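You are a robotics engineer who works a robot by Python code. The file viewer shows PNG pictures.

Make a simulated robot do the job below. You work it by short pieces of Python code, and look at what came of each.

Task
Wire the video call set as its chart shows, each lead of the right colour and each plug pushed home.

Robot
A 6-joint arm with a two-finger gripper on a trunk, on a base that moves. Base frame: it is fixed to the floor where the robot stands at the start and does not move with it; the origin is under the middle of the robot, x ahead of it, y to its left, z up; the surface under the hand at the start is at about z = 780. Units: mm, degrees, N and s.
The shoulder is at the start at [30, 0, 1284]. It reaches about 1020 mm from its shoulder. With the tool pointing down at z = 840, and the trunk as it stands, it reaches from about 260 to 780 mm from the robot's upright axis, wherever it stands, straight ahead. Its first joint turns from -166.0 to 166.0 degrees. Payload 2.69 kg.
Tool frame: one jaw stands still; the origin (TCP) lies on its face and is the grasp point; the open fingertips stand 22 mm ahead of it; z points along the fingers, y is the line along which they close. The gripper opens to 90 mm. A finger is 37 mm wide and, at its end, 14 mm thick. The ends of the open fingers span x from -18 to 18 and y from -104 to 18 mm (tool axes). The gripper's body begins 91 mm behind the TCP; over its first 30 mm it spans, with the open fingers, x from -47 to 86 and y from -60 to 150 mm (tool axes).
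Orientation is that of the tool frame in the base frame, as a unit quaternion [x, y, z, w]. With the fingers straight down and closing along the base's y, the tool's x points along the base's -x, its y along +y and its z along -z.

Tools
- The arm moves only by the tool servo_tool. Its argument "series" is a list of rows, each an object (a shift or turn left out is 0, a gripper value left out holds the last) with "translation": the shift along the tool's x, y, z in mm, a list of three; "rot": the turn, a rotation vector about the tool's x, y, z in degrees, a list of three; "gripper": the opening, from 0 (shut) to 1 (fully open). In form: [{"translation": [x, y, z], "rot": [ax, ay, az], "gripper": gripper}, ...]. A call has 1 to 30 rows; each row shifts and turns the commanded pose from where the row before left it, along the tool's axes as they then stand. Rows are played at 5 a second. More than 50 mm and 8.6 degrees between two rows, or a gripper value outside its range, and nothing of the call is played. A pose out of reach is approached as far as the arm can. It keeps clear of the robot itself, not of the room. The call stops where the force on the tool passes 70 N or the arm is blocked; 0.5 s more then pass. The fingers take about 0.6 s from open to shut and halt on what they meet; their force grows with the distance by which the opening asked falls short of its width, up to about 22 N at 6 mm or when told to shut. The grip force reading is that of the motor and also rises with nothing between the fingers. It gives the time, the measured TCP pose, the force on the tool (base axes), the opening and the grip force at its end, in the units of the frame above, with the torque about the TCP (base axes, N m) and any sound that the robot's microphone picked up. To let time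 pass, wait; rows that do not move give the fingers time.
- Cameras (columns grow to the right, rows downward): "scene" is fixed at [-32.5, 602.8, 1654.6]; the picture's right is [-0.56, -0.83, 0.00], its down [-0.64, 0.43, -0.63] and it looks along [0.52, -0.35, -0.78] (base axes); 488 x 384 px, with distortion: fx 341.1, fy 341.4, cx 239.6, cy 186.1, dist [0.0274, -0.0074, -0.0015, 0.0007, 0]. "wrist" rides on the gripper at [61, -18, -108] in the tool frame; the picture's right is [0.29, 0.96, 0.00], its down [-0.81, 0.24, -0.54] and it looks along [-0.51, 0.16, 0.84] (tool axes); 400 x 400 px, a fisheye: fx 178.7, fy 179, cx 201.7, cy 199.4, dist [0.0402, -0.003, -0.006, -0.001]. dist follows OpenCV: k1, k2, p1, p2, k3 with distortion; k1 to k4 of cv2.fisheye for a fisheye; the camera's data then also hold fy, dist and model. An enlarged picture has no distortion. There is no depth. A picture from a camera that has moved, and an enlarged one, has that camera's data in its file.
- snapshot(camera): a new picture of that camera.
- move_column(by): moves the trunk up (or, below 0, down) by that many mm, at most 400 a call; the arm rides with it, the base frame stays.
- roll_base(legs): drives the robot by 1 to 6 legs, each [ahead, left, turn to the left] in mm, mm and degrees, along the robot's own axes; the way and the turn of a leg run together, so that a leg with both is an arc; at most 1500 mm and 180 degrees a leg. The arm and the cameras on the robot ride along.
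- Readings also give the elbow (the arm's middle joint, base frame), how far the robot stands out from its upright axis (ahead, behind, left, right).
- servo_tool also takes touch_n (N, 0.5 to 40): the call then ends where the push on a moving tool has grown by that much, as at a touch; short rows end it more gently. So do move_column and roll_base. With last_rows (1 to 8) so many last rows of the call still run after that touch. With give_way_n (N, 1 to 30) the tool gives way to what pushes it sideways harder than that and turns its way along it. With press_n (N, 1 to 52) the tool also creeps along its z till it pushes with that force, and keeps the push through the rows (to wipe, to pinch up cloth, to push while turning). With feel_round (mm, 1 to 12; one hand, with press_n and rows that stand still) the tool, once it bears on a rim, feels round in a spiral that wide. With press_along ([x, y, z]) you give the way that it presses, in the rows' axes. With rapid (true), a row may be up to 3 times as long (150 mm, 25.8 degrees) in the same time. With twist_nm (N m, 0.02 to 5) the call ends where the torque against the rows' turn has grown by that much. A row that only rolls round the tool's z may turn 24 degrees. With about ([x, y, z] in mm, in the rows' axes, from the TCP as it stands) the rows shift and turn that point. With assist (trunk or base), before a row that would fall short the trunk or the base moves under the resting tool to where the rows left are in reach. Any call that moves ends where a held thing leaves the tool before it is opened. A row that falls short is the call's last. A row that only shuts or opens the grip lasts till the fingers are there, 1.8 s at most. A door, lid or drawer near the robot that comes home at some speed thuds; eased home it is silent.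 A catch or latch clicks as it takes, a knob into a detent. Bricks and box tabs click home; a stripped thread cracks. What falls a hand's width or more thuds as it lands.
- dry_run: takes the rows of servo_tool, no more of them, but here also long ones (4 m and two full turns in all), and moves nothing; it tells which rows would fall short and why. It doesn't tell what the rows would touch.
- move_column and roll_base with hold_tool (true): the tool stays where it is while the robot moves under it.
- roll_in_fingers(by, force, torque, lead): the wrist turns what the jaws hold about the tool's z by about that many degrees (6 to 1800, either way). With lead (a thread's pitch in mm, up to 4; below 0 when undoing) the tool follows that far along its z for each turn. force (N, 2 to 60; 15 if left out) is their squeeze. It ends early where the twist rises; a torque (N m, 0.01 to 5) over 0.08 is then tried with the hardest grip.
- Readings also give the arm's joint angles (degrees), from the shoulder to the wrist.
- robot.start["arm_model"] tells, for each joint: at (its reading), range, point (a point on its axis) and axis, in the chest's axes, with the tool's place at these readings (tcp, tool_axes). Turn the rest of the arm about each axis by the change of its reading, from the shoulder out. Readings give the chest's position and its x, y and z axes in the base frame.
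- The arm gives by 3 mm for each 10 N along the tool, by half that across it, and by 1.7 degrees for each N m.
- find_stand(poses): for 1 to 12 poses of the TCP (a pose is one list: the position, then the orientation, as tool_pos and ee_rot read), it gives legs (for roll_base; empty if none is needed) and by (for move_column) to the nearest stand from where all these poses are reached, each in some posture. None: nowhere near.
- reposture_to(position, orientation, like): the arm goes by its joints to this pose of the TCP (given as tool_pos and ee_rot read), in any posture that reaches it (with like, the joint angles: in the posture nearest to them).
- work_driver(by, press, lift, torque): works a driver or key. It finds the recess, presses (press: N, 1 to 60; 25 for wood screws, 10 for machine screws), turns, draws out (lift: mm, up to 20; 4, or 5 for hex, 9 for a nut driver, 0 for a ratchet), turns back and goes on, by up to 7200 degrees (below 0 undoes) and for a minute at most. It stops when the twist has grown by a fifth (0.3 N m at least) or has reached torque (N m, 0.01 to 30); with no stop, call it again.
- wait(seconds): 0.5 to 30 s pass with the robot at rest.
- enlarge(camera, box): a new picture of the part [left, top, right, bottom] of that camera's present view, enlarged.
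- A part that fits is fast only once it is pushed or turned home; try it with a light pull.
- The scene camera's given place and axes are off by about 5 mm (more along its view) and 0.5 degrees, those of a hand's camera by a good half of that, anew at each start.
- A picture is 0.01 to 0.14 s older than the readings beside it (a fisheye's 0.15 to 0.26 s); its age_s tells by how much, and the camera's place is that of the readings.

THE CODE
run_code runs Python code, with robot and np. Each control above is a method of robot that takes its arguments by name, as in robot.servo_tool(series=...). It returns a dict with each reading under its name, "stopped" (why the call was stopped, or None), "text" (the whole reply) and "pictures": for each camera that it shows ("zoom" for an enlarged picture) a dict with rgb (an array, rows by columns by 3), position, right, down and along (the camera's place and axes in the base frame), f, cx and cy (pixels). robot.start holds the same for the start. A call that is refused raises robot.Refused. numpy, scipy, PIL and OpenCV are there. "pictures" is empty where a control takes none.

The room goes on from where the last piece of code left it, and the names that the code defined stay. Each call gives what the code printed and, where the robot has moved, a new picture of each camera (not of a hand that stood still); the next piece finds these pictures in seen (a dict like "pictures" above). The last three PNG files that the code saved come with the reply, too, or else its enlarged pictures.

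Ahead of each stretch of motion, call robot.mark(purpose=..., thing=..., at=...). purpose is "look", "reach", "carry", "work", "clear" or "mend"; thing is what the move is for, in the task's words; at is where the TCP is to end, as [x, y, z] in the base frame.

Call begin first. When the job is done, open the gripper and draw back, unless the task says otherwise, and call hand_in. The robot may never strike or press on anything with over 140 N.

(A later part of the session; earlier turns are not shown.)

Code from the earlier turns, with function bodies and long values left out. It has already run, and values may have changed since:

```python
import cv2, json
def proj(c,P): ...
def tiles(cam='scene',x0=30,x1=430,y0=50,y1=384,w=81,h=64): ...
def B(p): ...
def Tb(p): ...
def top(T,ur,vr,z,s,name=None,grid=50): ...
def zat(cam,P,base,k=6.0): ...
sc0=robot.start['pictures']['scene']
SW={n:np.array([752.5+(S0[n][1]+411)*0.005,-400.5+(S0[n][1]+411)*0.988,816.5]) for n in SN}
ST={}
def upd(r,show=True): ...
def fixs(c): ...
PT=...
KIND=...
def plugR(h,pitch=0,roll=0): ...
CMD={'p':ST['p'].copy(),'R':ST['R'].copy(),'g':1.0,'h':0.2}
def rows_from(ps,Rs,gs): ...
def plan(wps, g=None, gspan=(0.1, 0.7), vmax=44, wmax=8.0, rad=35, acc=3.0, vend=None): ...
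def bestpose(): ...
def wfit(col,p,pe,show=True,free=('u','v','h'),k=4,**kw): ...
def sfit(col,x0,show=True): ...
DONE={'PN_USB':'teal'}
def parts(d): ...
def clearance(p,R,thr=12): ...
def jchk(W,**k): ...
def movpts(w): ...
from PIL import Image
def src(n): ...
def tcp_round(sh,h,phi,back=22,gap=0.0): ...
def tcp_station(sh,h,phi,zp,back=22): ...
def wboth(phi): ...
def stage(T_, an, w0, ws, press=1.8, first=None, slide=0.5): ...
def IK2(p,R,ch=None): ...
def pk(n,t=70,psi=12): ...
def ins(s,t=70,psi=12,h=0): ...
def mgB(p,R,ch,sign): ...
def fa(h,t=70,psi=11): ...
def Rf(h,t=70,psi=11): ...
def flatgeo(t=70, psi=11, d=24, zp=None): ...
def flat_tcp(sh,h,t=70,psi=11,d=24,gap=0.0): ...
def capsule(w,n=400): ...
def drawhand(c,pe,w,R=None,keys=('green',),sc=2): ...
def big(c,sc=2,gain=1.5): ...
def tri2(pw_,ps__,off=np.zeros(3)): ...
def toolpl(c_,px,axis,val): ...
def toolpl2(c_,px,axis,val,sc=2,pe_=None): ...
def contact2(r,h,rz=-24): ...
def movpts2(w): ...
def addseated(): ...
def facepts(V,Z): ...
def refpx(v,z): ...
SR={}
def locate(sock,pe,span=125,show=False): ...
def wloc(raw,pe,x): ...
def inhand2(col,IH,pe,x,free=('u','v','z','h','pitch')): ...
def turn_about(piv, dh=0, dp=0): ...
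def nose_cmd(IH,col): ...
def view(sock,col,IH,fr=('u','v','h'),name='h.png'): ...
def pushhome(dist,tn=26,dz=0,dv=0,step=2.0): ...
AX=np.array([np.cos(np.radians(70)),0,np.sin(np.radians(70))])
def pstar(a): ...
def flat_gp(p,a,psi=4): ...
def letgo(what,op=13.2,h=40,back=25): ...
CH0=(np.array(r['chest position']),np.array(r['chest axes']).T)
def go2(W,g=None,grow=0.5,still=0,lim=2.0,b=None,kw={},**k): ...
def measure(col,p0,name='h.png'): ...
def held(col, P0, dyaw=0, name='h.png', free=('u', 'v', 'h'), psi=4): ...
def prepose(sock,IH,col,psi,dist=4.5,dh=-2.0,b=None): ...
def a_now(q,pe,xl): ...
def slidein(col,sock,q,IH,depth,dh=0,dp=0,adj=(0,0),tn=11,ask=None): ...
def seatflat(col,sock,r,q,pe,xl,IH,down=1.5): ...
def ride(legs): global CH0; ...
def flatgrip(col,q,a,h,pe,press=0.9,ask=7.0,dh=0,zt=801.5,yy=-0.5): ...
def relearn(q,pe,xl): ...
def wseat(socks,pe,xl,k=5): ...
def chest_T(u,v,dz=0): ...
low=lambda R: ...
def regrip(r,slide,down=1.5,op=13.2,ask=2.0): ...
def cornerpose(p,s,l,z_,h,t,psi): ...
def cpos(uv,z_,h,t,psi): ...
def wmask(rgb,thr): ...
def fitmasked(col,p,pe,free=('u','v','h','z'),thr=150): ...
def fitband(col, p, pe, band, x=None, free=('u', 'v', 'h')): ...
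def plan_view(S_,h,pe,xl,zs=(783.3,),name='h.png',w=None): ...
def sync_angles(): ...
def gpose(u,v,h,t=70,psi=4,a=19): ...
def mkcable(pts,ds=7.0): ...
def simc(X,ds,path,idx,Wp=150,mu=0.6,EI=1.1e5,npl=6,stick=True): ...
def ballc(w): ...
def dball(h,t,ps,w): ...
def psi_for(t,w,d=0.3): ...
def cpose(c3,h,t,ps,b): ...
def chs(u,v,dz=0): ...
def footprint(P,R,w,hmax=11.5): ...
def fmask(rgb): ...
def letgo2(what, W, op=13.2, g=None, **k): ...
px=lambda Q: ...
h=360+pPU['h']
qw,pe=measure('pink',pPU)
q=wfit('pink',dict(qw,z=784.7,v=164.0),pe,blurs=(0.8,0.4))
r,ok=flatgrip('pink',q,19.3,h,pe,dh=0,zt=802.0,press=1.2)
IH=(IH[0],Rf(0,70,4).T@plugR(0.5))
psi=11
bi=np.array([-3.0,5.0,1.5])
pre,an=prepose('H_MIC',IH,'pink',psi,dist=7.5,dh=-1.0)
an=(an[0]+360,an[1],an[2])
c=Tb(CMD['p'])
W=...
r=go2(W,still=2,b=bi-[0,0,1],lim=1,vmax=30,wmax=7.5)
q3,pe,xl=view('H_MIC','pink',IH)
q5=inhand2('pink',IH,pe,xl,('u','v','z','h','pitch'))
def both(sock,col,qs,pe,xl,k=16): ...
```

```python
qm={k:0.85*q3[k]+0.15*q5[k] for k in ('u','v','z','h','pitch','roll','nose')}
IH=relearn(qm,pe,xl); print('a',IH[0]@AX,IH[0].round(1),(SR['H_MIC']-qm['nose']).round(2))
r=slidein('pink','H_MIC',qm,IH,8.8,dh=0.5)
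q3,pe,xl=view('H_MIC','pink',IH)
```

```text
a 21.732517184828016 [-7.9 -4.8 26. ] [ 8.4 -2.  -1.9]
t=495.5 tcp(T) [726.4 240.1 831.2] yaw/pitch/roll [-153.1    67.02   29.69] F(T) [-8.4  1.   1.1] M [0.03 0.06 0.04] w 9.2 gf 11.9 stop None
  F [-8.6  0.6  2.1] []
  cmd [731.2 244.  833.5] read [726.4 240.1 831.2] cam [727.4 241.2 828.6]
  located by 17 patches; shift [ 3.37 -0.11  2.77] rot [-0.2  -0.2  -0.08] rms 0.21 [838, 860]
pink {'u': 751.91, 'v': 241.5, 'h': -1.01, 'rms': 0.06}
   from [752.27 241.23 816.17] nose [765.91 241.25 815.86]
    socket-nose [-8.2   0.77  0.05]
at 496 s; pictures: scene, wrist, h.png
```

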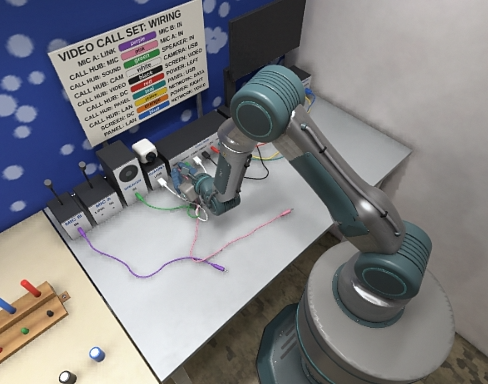

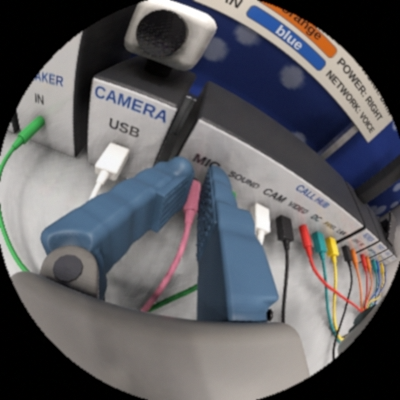

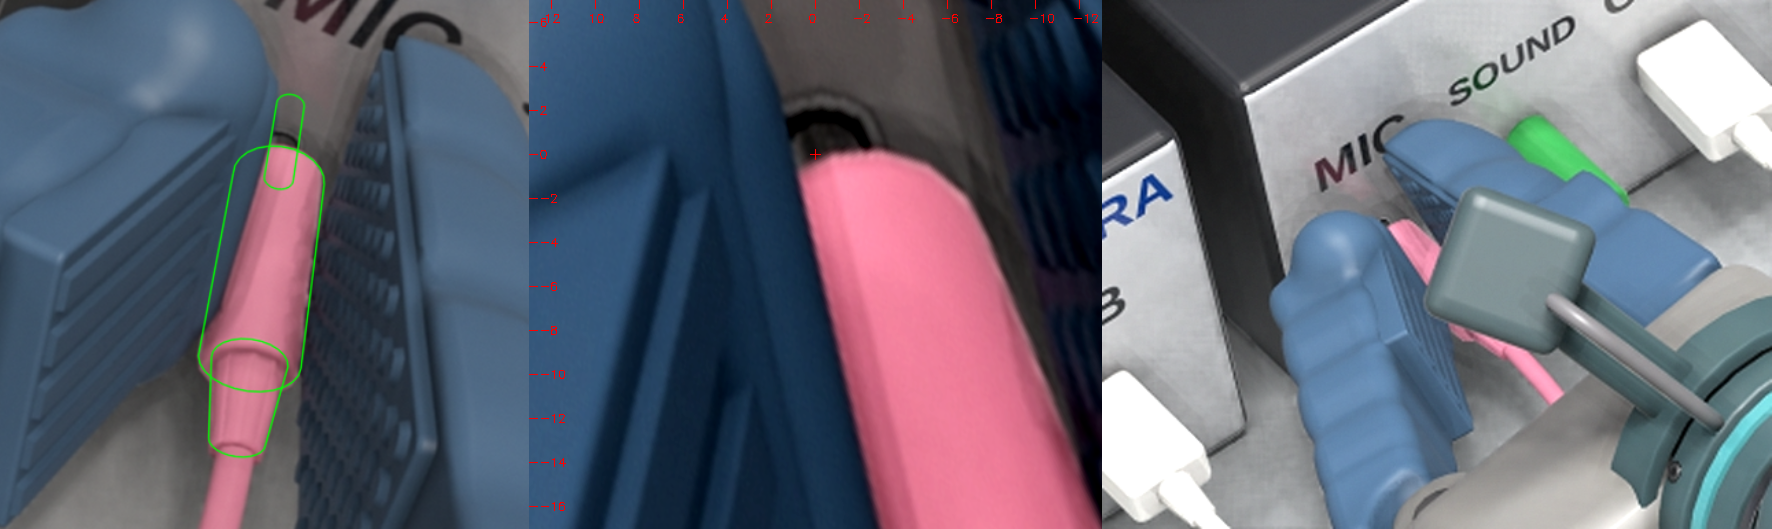

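```python
r,IH2,ok=seatflat('pink','H_MIC',r,q3,pe,xl,IH,down=2); print(ok)
```

```text
a 21.7
t=497.8 tcp(T) [719.7 239.5 828.4] yaw/pitch/roll [-152.17   67.36   30.8 ] F(T) [ 0.7 -0.5  0.2] M [ 0.04 -0.01 -0.03] w 9.6 gf 15.8 stop None
  cmd [721.3 243.7 831.6] read [719.7 239.5 828.4] cam [720.9 238.9 827.1]
  located by 19 patches; shift [ 3.61 -0.09  2.41] rot [-0.05 -0.25 -0.09] rms 0.20 [838, 860]
pink {'u': 752.06, 'v': 241.58, 'h': 0.97, 'rms': 0.05}
   from [752.59 240.08 816.38] nose [766.05 241.81 816.2 ]
    socket-nose [-8.35  0.21 -0.29]
  depth 8.3 a 28.0 F [ 0.  -0.2  0.2]
t=499.8 tcp(T) [725.7 240.2 828.4] yaw/pitch/roll [-152.64   66.71   30.15] F(T) [-19.3  -1.3   2.8] M [ 0.02  0.19 -0.03] w 9.4 gf 15.2 stop None heard: snap
  F [-18.6  -1.8   2.6] ['heard: snap']
t=500.9 tcp(T) [726.  239.4 829.8] yaw/pitch/roll [-152.4    67.53   30.57] F(T) [ 4.2  1.  -2.4] M [ 0.04  0.03 -0.02] w 9.5 gf 15.5 stop None
  pull [ 3.5  1.5 -2.2] back 10.5
  cmd [724.5 243.6 831.6] read [726.  239.4 829.8] cam [726.9 239.3 829.1]
  located by 17 patches; shift [2.76 0.26 1.59] rot [-0.09 -0.14 -0.1 ] rms 0.18 [838, 860]
pink {'u': 757.07, 'v': 241.83, 'h': 0.3, 'rms': 0.07}
   from [757.71 240.54 817.1 ] nose [771.07 241.91 816.95]
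    socket-nose [-13.36   0.12  -1.04]
True
at 501 s; pictures: scene, wrist, h.png
```

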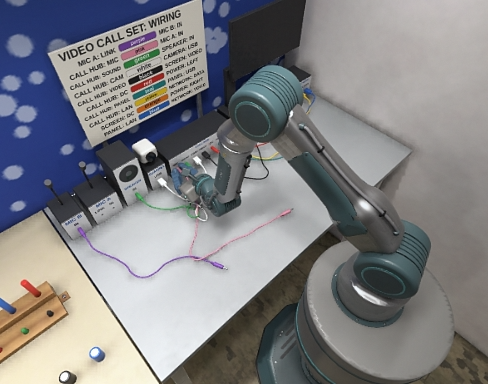

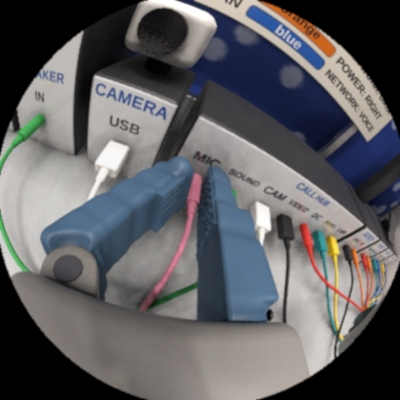

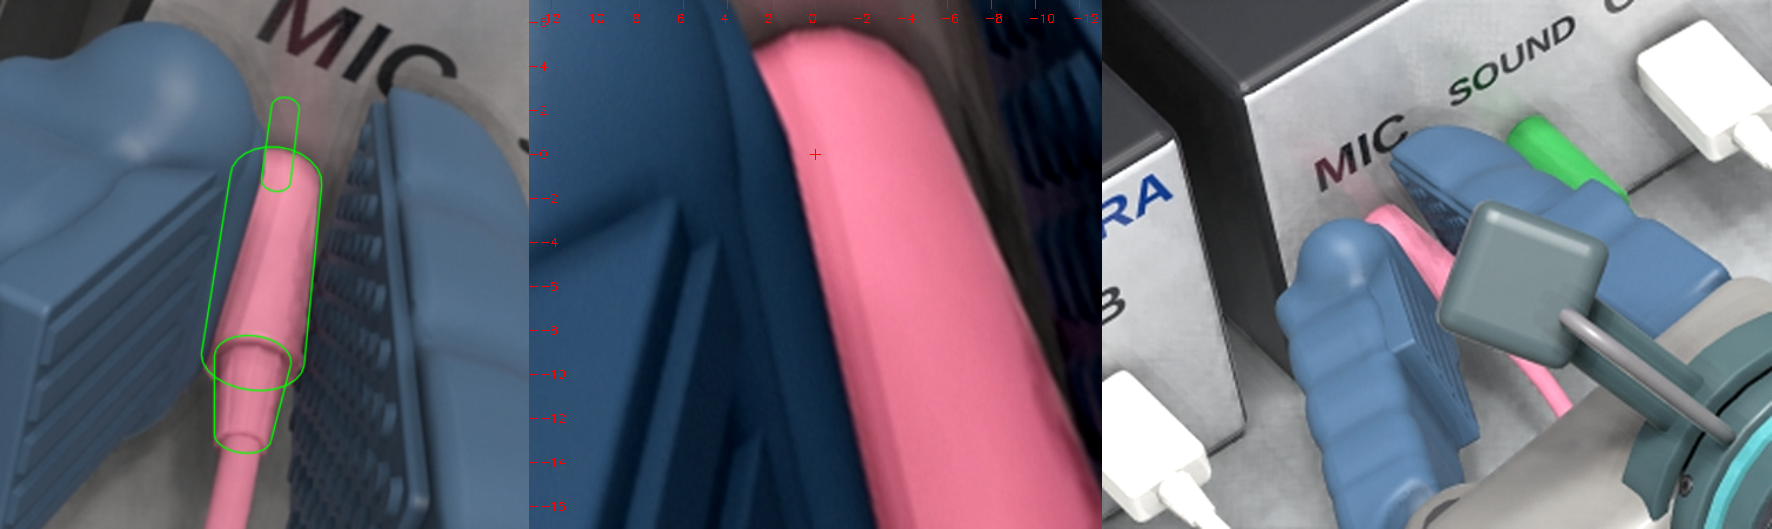

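```python
DONE['H_MIC']='pink'; addseated()
r=letgo('pink plug',h=42,back=30)
r=upd(robot.wait(seconds=0.5))
pe=bestpose(); xl=locate('H_CAM',pe); wseat(['H_MIC','H_CAM','H_VIDEO','CAM_USB'],pe,xl,k=6)
pPL=sfit('pink',(402,80,-102))
```

```text
t=502.6 tcp(T) [695.  242.3 871.9] yaw/pitch/roll [-152.21   67.4    30.5 ] F(T) [-0.2 -0.9  0.1] M [0.03 0.02 0.  ] w 13.6 gf 0.1 stop None
t=503.1 tcp(T) [694.9 242.3 872.2] yaw/pitch/roll [-152.08   67.36   30.71] F(T) [-0.1 -0.2  0. ] M [-0.02 -0.01  0.04] w 13.6 gf 0.0 stop None
  located by 12 patches; shift [ 3.14 -0.26  1.42] rot [-0.04 -0.21 -0.08] rms 0.11 [838, 860]
H_MIC pink gap -0.46 dv -0.36 yaw 0.2 rms 0.03
H_CAM white gap 0.64 dv 0.15 yaw -4.1 rms 0.12
H_VIDEO black gap 0.32 dv 0.38 yaw -2.6 rms 0.11
CAM_USB white gap 0.01 dv 0.18 yaw 0.3 rms 0.50
pink {'u': 401.87, 'v': 78.32, 'h': -101.64, 'rms': 0.07}
at 503 s; pictures: scene, wrist, w.png
```

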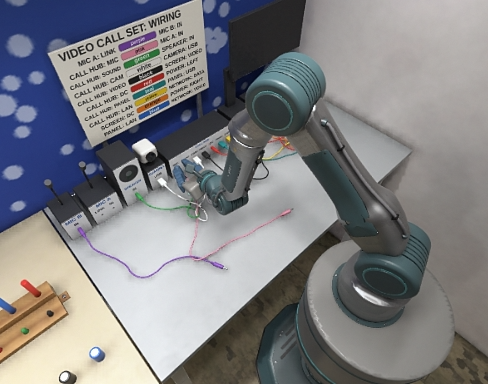

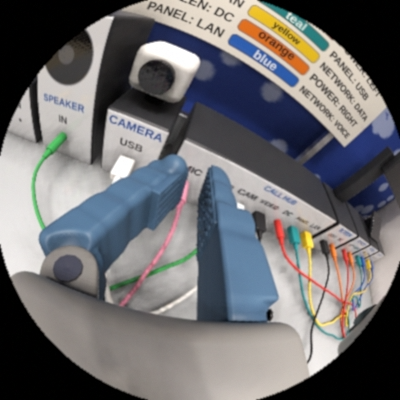

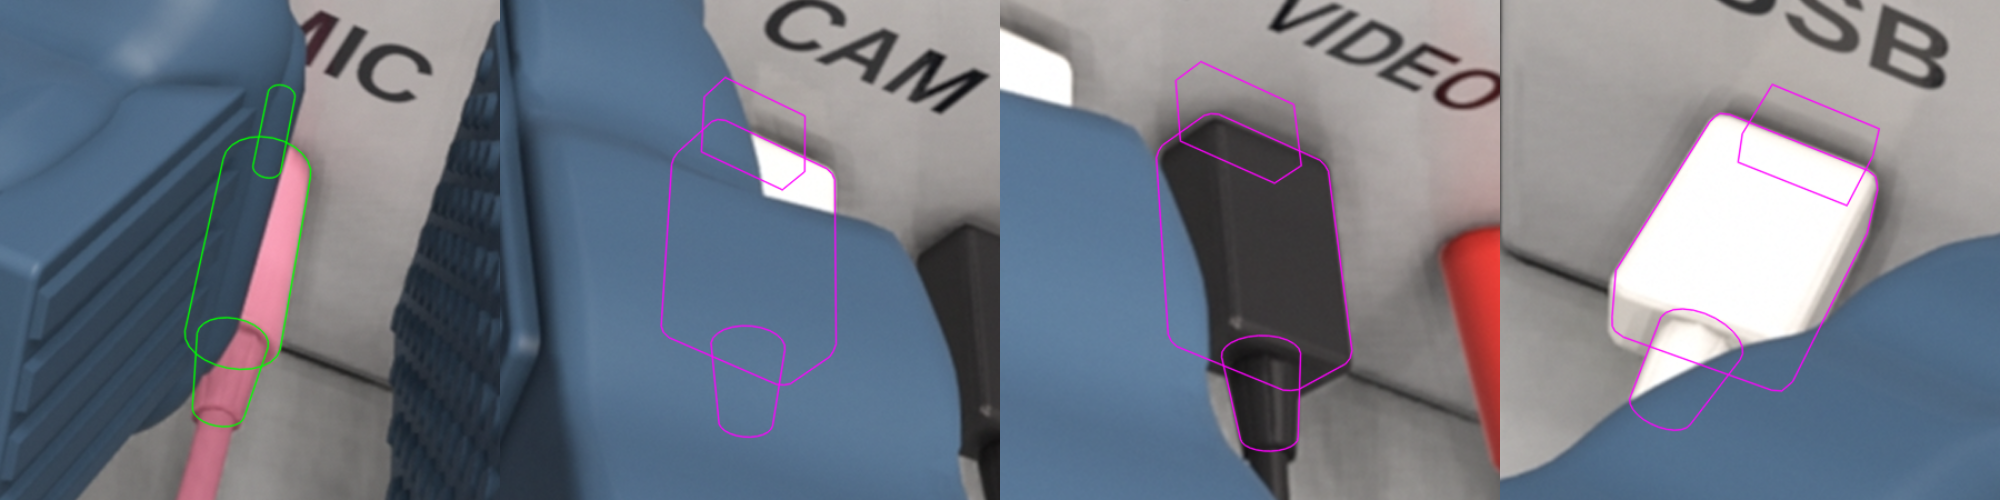

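```python
h=360+pPL['h']; gp=flat_gp(pPL,19); bf2=np.array([1.0,4.5,5.0])
W=[(np.array([600,205,885.]),*fa(335,68,8)),(gp+bf2+[22,18,55],*fa(h+10,69,4)),(gp+bf2+[0,0,18],*fa(h,70,4))]
jchk(W,rad=60)
ps_,Rs_,gs_,Q=plan(W,rad=60); rows=rows_from(ps_+[B(gp+bf2-[0,0,4])],Rs_+[Rs_[-1]],gs_+[None]); print(robot.dry_run(series=rows)['text'])
```

```text
rows 16 min [ -33.   32.  128. -153.   59.  -19.] max [-18.  44. 137. -50.  76. -11.] step [ 3.  3.  2. 11.  2.  2.]
every row is in reach
at 503 s; pictures: scene, wrist
```

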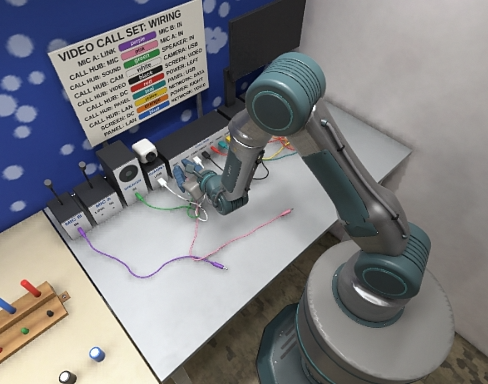

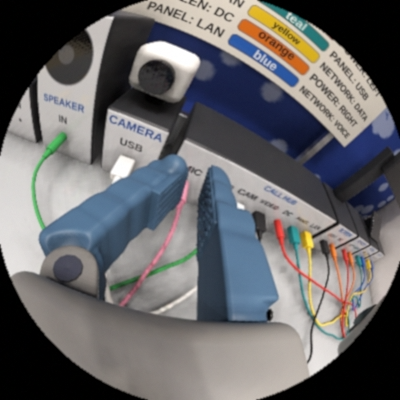

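```python
robot.mark(purpose='reach',thing='pink plug',at=[float(x) for x in B(gp)])
r=go2(W,g=18.6,still=2,rad=60,b=bf2)
qw,pe=measure('pink',pPL)
```

```text
t=506.7 tcp(T) [398.1  98.4 826.1] yaw/pitch/roll [89.14 69.79 11.15] F(T) [ 0.1 -0.3  0.2] M [0.   0.02 0.  ] w 18.5 gf 0.0 stop None
  cmd [400.8 102.7 827.4] read [398.1  98.4 826.1] cam [400.7  97.9 824.5]
pink {'u': 403.45, 'v': 81.65, 'z': 787.51, 'h': -101.39, 'rms': 0.13}
  in tool [-29.8  -9.7  27.1] a 15.3
at 507 s; pictures: scene, wrist, h.png
```

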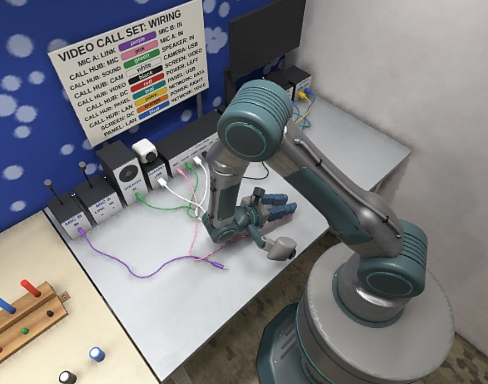

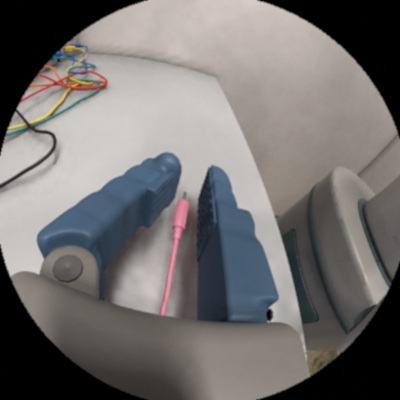

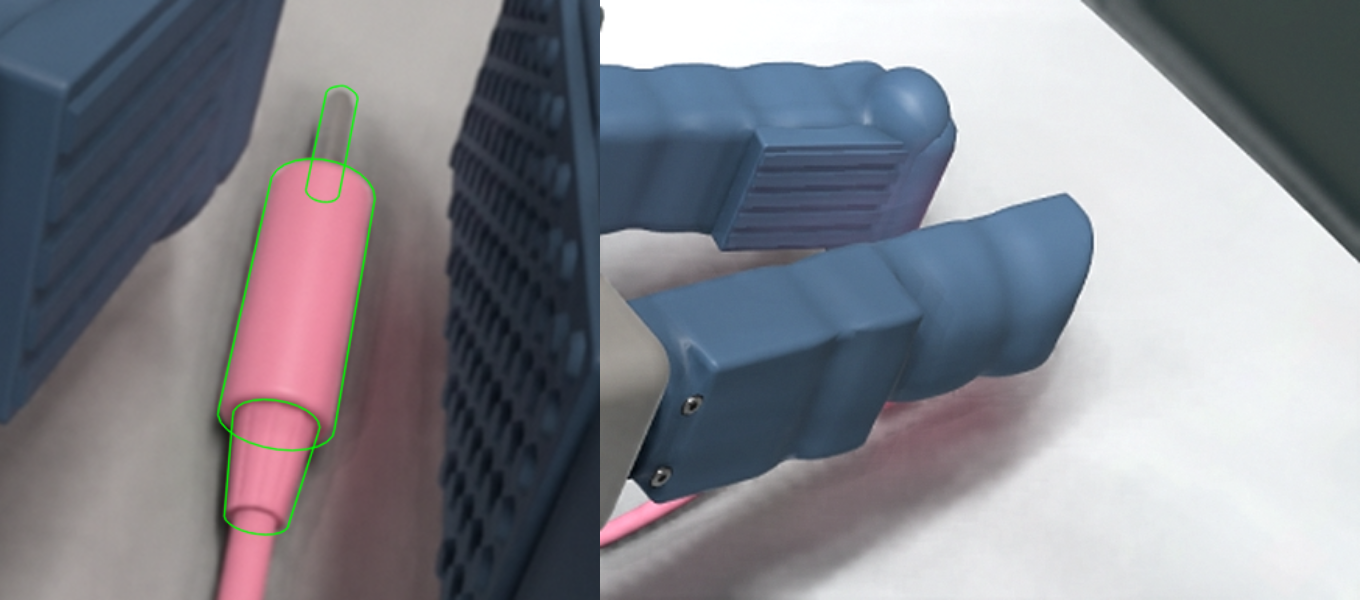

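```python
q=wfit('pink',dict(qw,z=784.9,v=qw['v']-2),pe,blurs=(0.8,0.4)); q['P']=ST['R'].T@(B([q['u'],q['v'],q['z']])-pe); print(q['P'].round(1),q['P']@AX)
r,ok=flatgrip('pink',q,18.5,h,pe,dh=0,zt=802.2,press=1.2)
print(ok,r['width'],r['finger_force'])
IH=held('pink',pstar(19)+[0,1.7,0])
```

```text
pink {'u': 402.68, 'v': 79.93, 'h': -101.34, 'rms': 0.12}
[-31.6  -9.5  29.7] 17.114590338442454
  move [  0.4   1.3 -22.7] by reading 23.1
t=508.6 tcp(T) [399.6  99.8 800.8] yaw/pitch/roll [89.25 70.02 11.26] F(T) [-0.6  0.6  3.8] M [-0.04  0.02 -0.01] w 14.5 gf 0.1 stop None
  F fwd/left/up [-0.5 -0.3  3.3] M [ -8. -40. -10.] contact fwd 15.4 left -0.1
t=509.6 tcp(T) [399.6  99.8 800.8] yaw/pitch/roll [89.14 69.98 10.98] F(T) [-0.6 -0.   3.9] M [-0.05  0.06 -0.02] w 9.2 gf 12.4 stop None
True 9.2 12.4
pink {'u': 400.12, 'v': 80.21, 'h': -99.89, 'rms': 0.13}
  predicted {'u': 401.16, 'v': 80.12, 'z': 783.0, 'h': -101.16, 'pitch': -0.32, 'roll': 0.26}
  in tool [-9.7 -4.6 23.9] a 19.1 yaw in hand 1.3
at 510 s; pictures: scene, wrist, h.png
```

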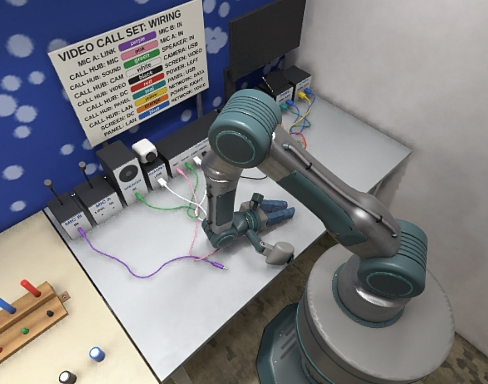

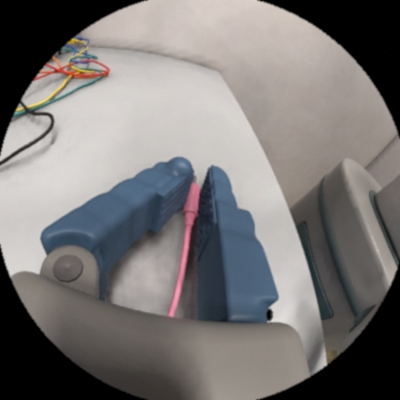

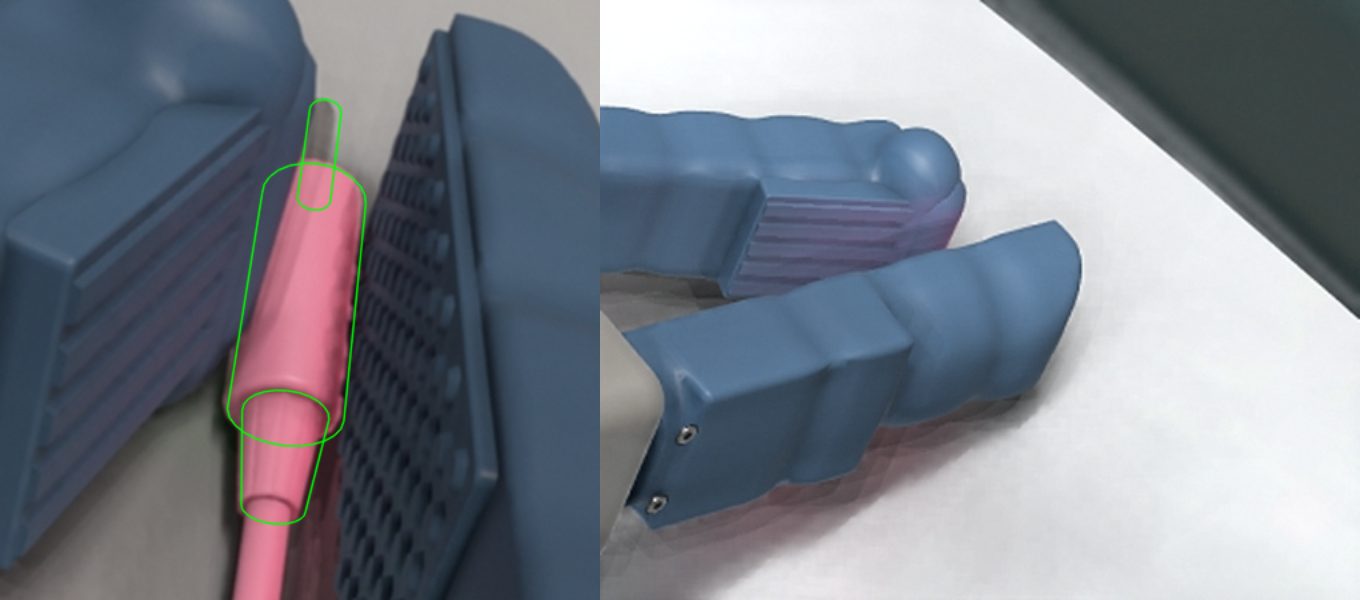

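```python
IH=(IH[0],Rf(0,70,4).T@plugR(1.3)); psi=4; bi=np.array([-2.5,3.0,1.0])
pre,an=prepose('MICA_IN',IH,'pink',psi,dist=6.5,dh=-1.5); an=(an[0]+360,an[1],an[2]); c=Tb(CMD['p'])
W=[(c+[1,6,32],*fa(h+2,69,4)),(np.array([440,200,893.]),*fa(290,66,4)),(np.array([505,345,905.]),*fa(325,66,4)),(np.array([610,445,872.]),*fa(352,69,4)),(pre+[-28,-2,5],*an),(pre+[-8,0,0.3],*an),(pre,*an)]
jchk(W,vmax=36,wmax=7.5,rad=60)
robot.mark(purpose='carry',thing='pink plug to MIC A IN',at=[float(x) for x in B(pre-bi)])
r=go2(W,still=2,b=bi-[0,0,1],lim=1,vmax=36,wmax=7.5,rad=60)
q3,pe,xl=view('MICA_IN','pink',IH)
q5=inhand2('pink',IH,pe,xl,('u','v','z','h','pitch'))
cs,cw=both('MICA_IN','pink',[q3,q5],pe,xl)
```

```text
rows 20 min [ -53.   30.  105. -127.   53.  -26.] max [-26.  50. 133. -50.  74. -10.] step [4. 3. 4. 8. 2. 2.]
   1 [401. 106. 812.  79. -70.  -4.] [('fixed', 'table', 2.0), ('moving', 'table', 3.0)]
t=514.3 tcp(T) [716.3 472.7 830.3] yaw/pitch/roll [-170.89   69.61   11.77] F(T) [-0.5 -0.2 -0.2] M [-0.01 -0.01  0.  ] w 9.2 gf 11.9 stop None
  cmd [717.8 475.6 834.6] read [716.3 472.7 830.3] cam [717.7 472.2 830. ]
  located by 17 patches; shift [2.59 0.01 2.32] rot [-0.09 -0.15 -0.03] rms 0.23 [838, 860]
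pink {'u': 739.24, 'v': 475.14, 'h': -1.26, 'rms': 0.04}
   from [739.05 474.94 815.16] nose [753.24 474.83 815.16]
    socket-nose [6.74 0.21 0.94]
pink {'u': 737.09, 'v': 475.73, 'z': 817.15, 'h': -1.82, 'pitch': 3.82, 'rms': 0.04}
   from [739.05 474.94 815.16] nose [751.05 475.29 816.22]
at 514 s; pictures: scene, wrist, h.png, a.png
```

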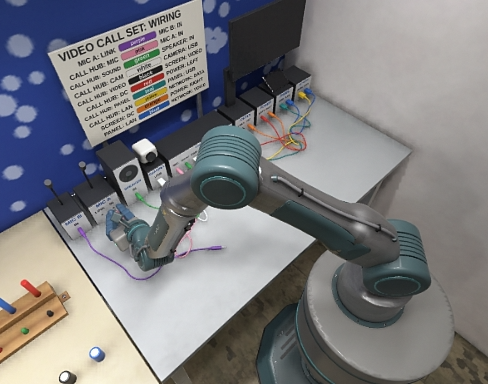

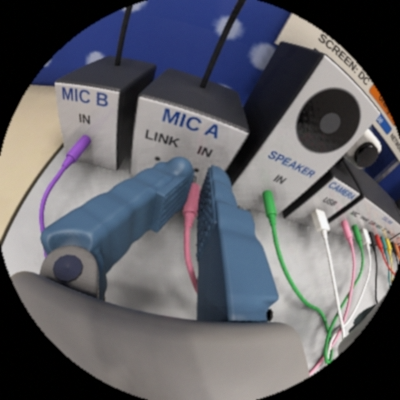

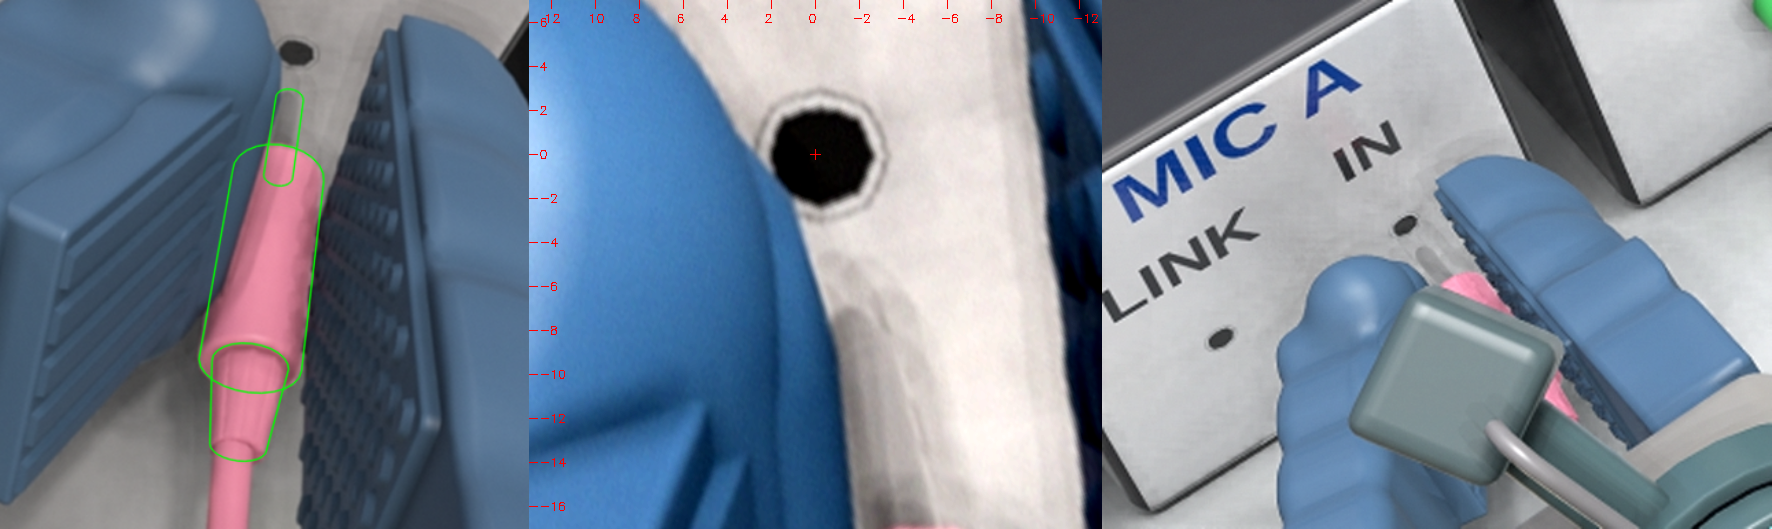

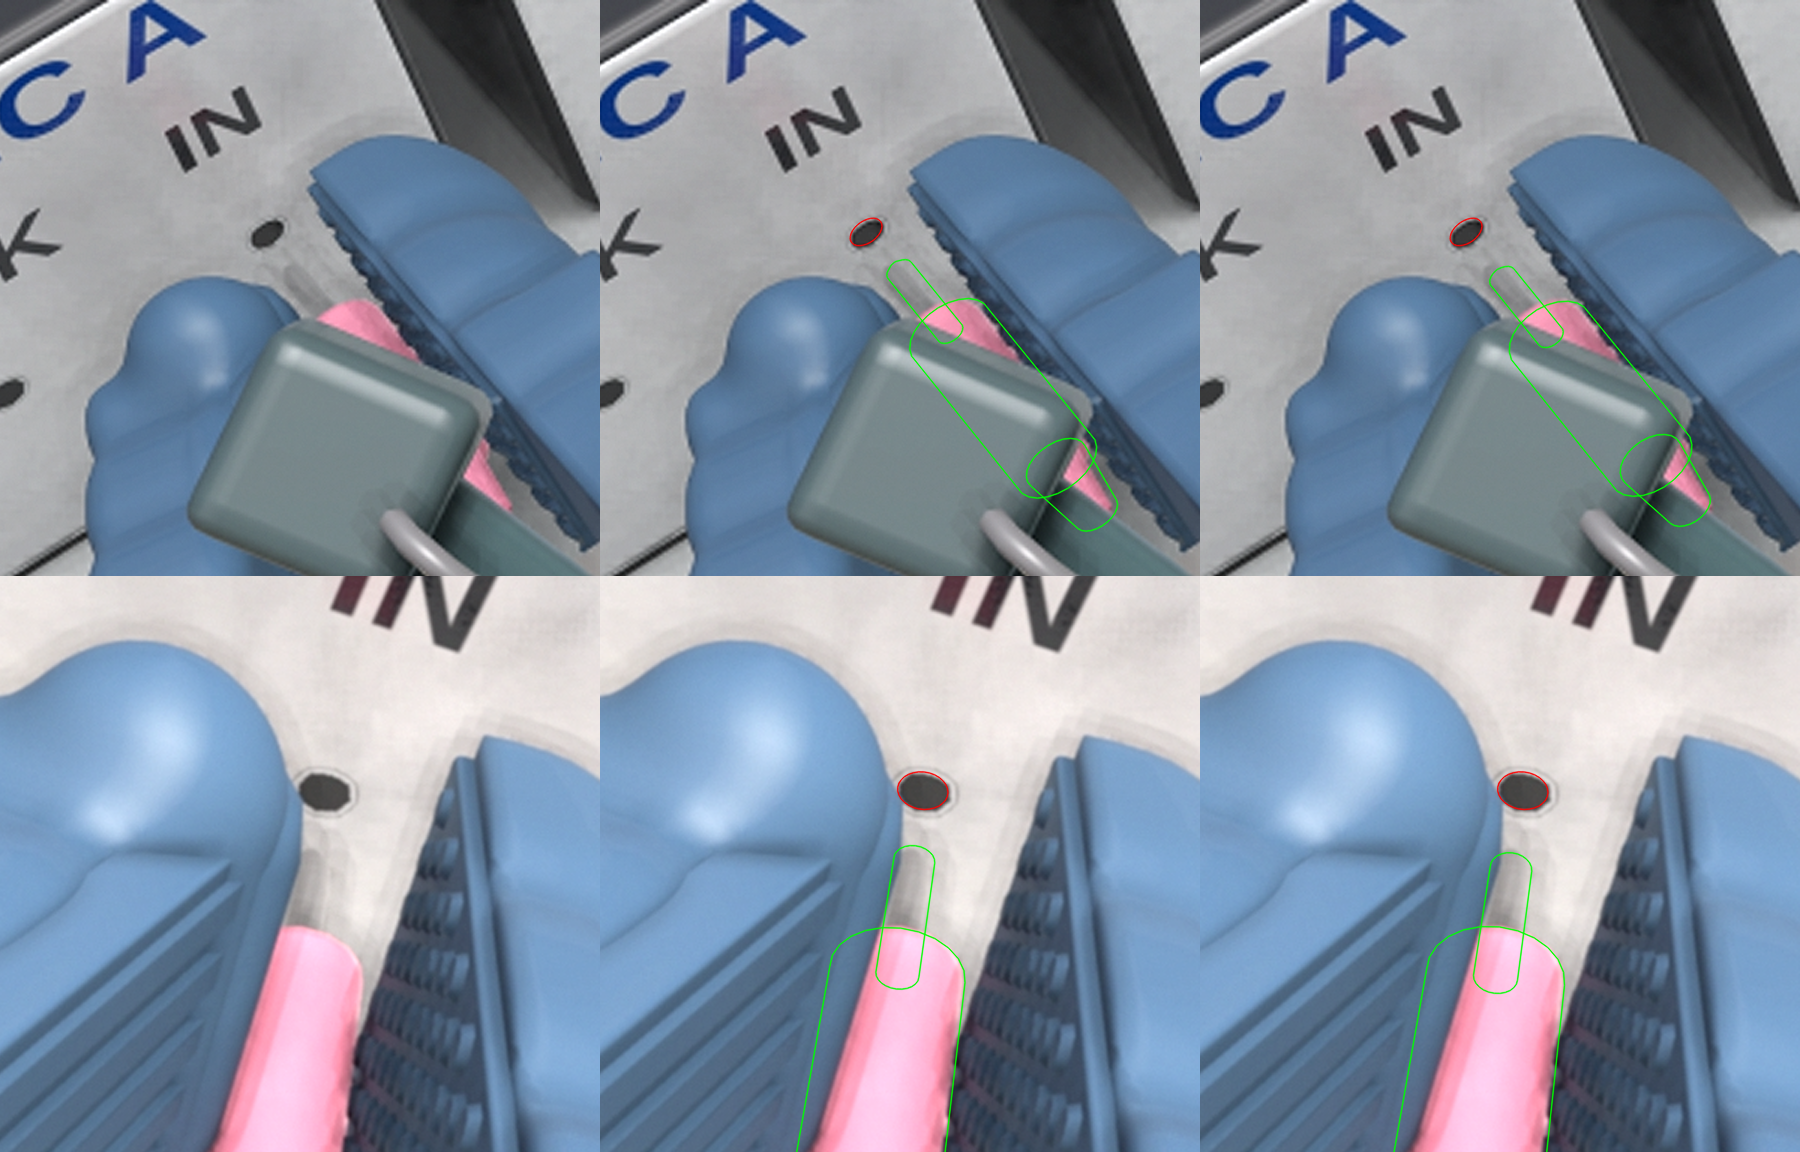

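```python
IH=relearn(q3,pe,xl); print('a',IH[0]@AX,IH[0].round(1),(SR['MICA_IN']-q3['nose']).round(2))
r=slidein('pink','MICA_IN',q3,IH,8.6,dh=0.6,adj=(-0.1,0.2))
q3,pe,xl=view('MICA_IN','pink',IH)
```

```text
a 19.583037969243584 [-9.3 -4.5 24.2] [6.74 0.21 0.94]
t=516.6 tcp(T) [731.4 471.9 832. ] yaw/pitch/roll [-169.49   69.15   12.5 ] F(T) [-9.5 -3.1  0.8] M [-0.05  0.08 -0.07] w 9.2 gf 12.2 stop None
  F [-9.2 -2.2  0.8] []
  cmd [736.1 475.2 835.7] read [731.4 471.9 832. ] cam [731.9 472.  832. ]
  located by 15 patches; shift [ 3.86 -0.26  2.09] rot [-0.06 -0.08 -0.05] rms 0.20 [838, 860]
pink {'u': 755.02, 'v': 474.69, 'h': -0.88, 'rms': 0.04}
   from [755.18 474.3  816.78] nose [769.01 474.48 816.68]
    socket-nose [-9.04  0.57 -0.57]
at 517 s; pictures: scene, wrist, h.png
```

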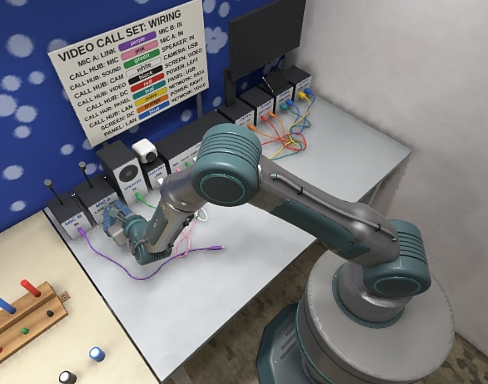

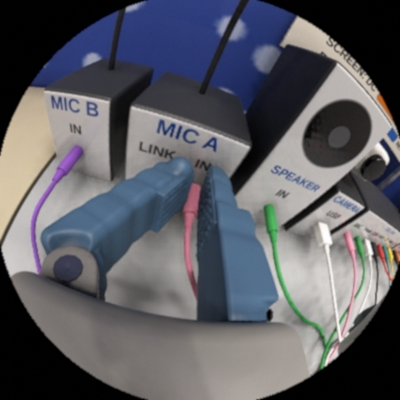

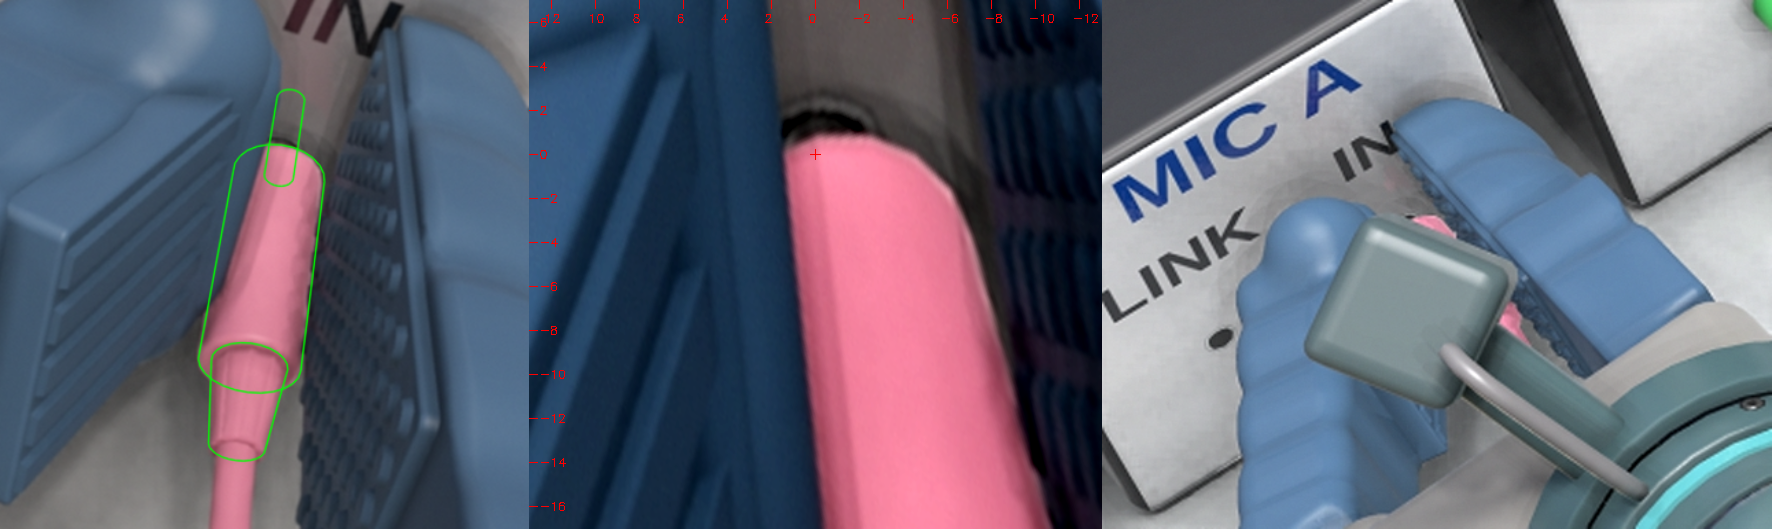

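```python
r,IH2,ok=seatflat('pink','MICA_IN',r,q3,pe,xl,IH,down=2.3); print(ok)
TT=tiles()
im=top(TT,(280,800),(100,660),786,1.9,'top.png')
```

```text
a 19.5
t=518.8 tcp(T) [722.8 471.2 829.6] yaw/pitch/roll [-170.2    69.57   11.96] F(T) [ 0.8 -2.5  0.1] M [-0.03 -0.05 -0.11] w 9.2 gf 15.4 stop None
  cmd [723.8 475.2 833.4] read [722.8 471.2 829.6] cam [723.8 470.8 828.2]
  located by 17 patches; shift [4.01 0.74 2.96] rot [-0.19 -0.18 -0.  ] rms 0.25 [838, 860]
pink {'u': 753.55, 'v': 475.15, 'h': -0.44, 'rms': 0.03}
   from [755.94 474.44 817.42] nose [767.55 475.04 817.41]
    socket-nose [-7.57 -0.   -1.3 ]
  depth 7.6 a 26.1 F [ 0.9 -2.7  0.5]
t=521.0 tcp(T) [727.9 471.5 830. ] yaw/pitch/roll [-169.55   69.09   12.44] F(T) [-21.4  -5.1   2.9] M [-0.07  0.32 -0.08] w 9.2 gf 14.2 stop None heard: snap
  F [-21.4  -3.7   2.2] ['heard: snap']
t=522.2 tcp(T) [727.6 471.4 829.7] yaw/pitch/roll [-169.96   69.88   12.21] F(T) [ 6.4 -0.4  0.1] M [ 0.01 -0.03 -0.03] w 9.2 gf 15.3 stop None
  pull [ 5.5 -0.4 -0.5] back 11.8
  cmd [726.8 474.7 833.5] read [727.6 471.4 829.7] cam [728.2 471.2 828.8]
  located by 17 patches; shift [4.58 0.38 2.45] rot [-0.15 -0.14 -0.12] rms 0.26 [838, 860]
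pink {'u': 758.82, 'v': 475.05, 'h': -0.95, 'rms': 0.06}
   from [761.02 474.23 817.34] nose [772.81 474.81 817.42]
    socket-nose [-12.84   0.23  -1.31]
True
at 522 s; pictures: scene, wrist, h.png, top.png
```

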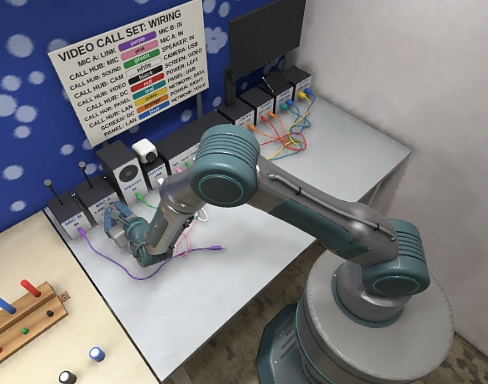

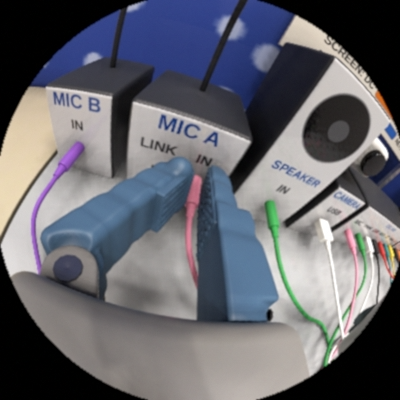

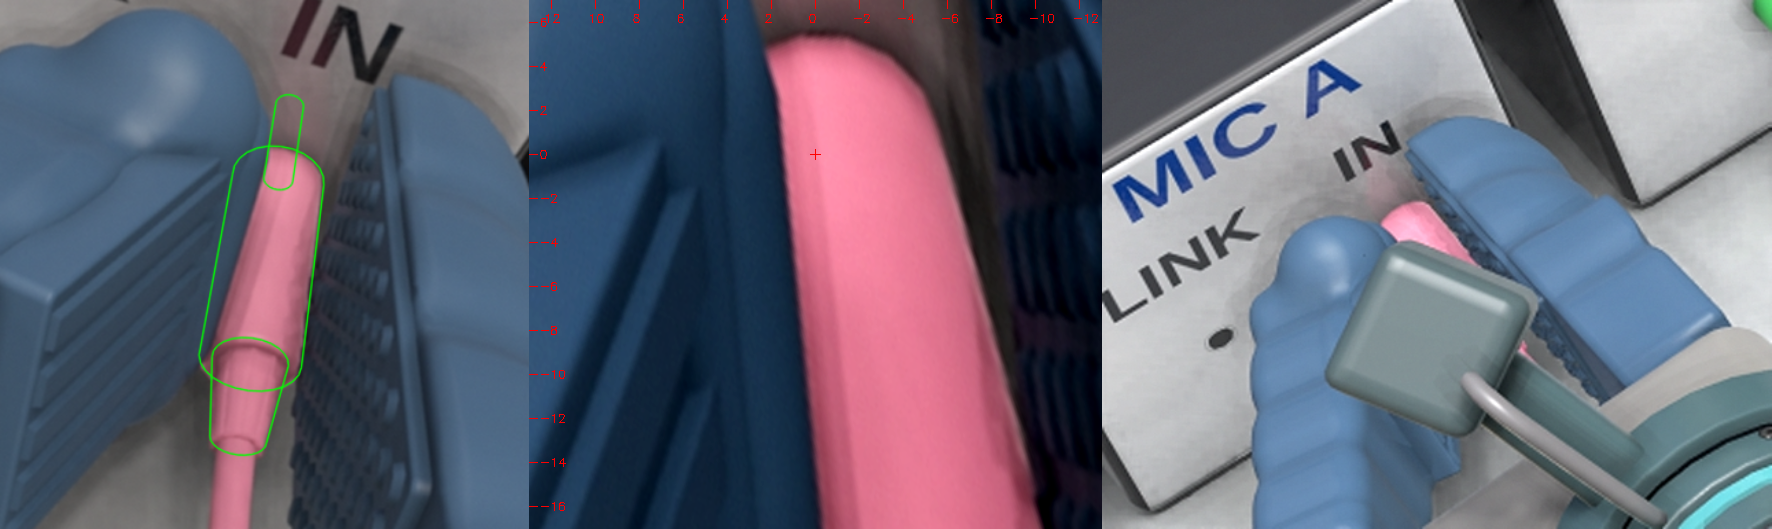

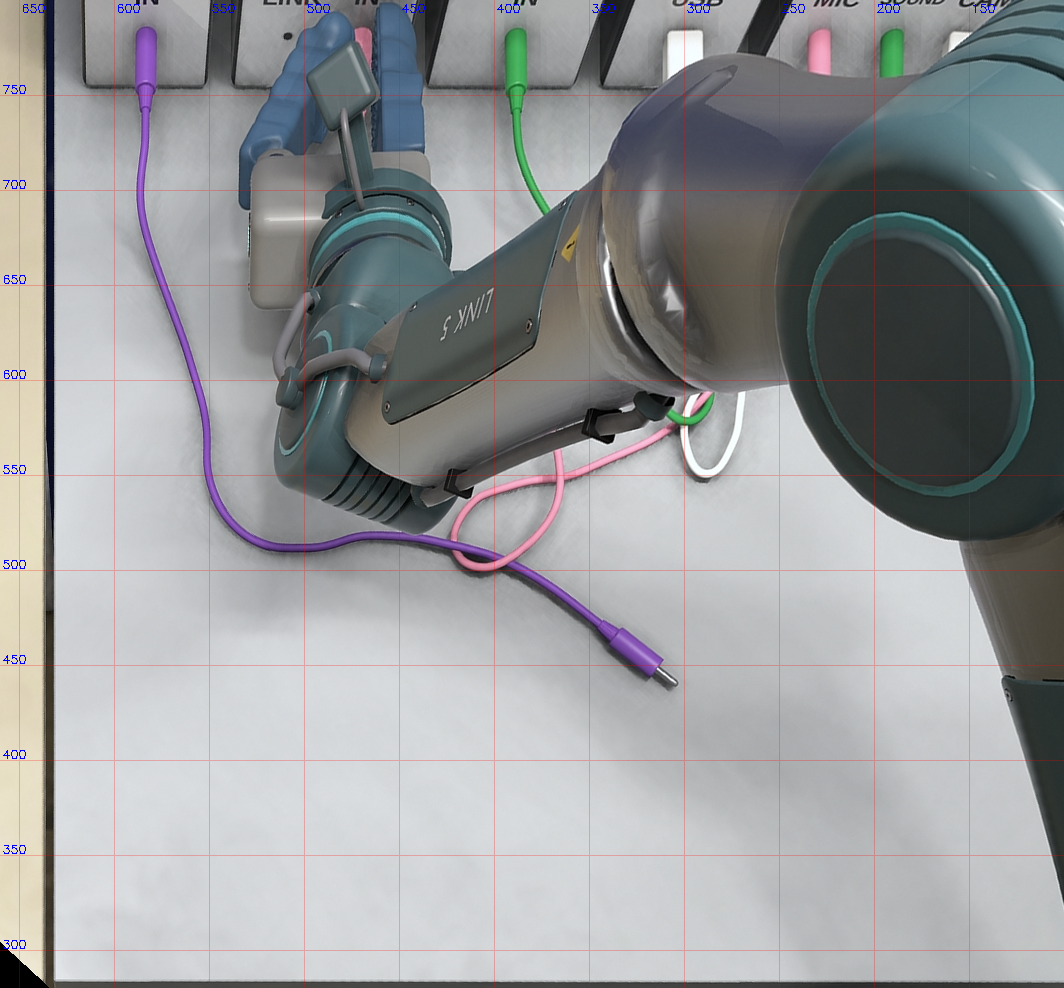

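```python
DONE['MICA_IN']='pink'; addseated()
pQL=sfit('purple',(451,317,-128))
h=360+pQL['h']; gp=flat_gp(pQL,19.5); bf2=np.array([1.5,3.5,3.5]); c=Tb(CMD['p'])
print(mgB(B(gp),Rf(h,70,4),CH0,-1),clearance(gp,Rf(h,70,4),10))
W=[(c+[-50,-3,45],*fa(354,70,4)),(np.array([570,410,890.]),*fa(300,66,4)),(gp+bf2+[14,14,48],*fa(h+8,69,4)),(gp+bf2+[0,0,18],*fa(h,70,4))]
jchk(W,rad=60)
r=letgo2('pink plug',W[:1]+[(np.array([640,450,890.]),*fa(335,68,4))])
robot.mark(purpose='reach',thing='purple plug',at=[float(x) for x in B(gp)])
r=go2(W[1:],g=18.6,still=2,rad=60,b=bf2,acc=2)
qw,pe=measure('purple',pQL)
```

```text
purple {'u': 449.7, 'v': 317.65, 'h': -128.49, 'rms': 0.07}
(np.float64(10.61373017335022), array([-35.13660032,  61.60356279,  82.91572798, -14.71208513,
       104.38626983, -13.24585253])) [('fixed', 'table', -1.6), ('green', 'table', 9.0), ('moving', 'table', -0.7)]
rows 20 min [ -51.   44.   82. -126.   53.  -40.] max [-35.  60. 109. -15. 107. -14.] step [ 3.  3.  3. 11.  4.  4.]
   1 [718. 474. 841. 178. -70.  -4.] [('fixed', 'p_MICA_IN', -1.5), ('fixed', 'r_MICA_IN', -0.3)]
t=524.4 tcp(T) [638.5 445.6 884.2] yaw/pitch/roll [165.16  67.89  10.73] F(T) [ 0.1  0.4 -0.1] M [-0.01  0.01  0.  ] w 13.2 gf 0.0 stop None
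t=528.0 tcp(T) [457.1 337.5 821.2] yaw/pitch/roll [61.94 69.86 11.12] F(T) [-0.6 -0.2  0. ] M [0. 0. 0.] w 18.6 gf 0.1 stop None
  cmd [458.6 340.2 825.9] read [457.1 337.5 821.2] cam [455.9 336.7 822.2]
purple {'u': 449.72, 'v': 319.08, 'z': 782.68, 'h': -128.39, 'rms': 0.04}
  in tool [-30.1  -8.5  30.3] a 18.2
at 528 s; pictures: scene, wrist, h.png
```

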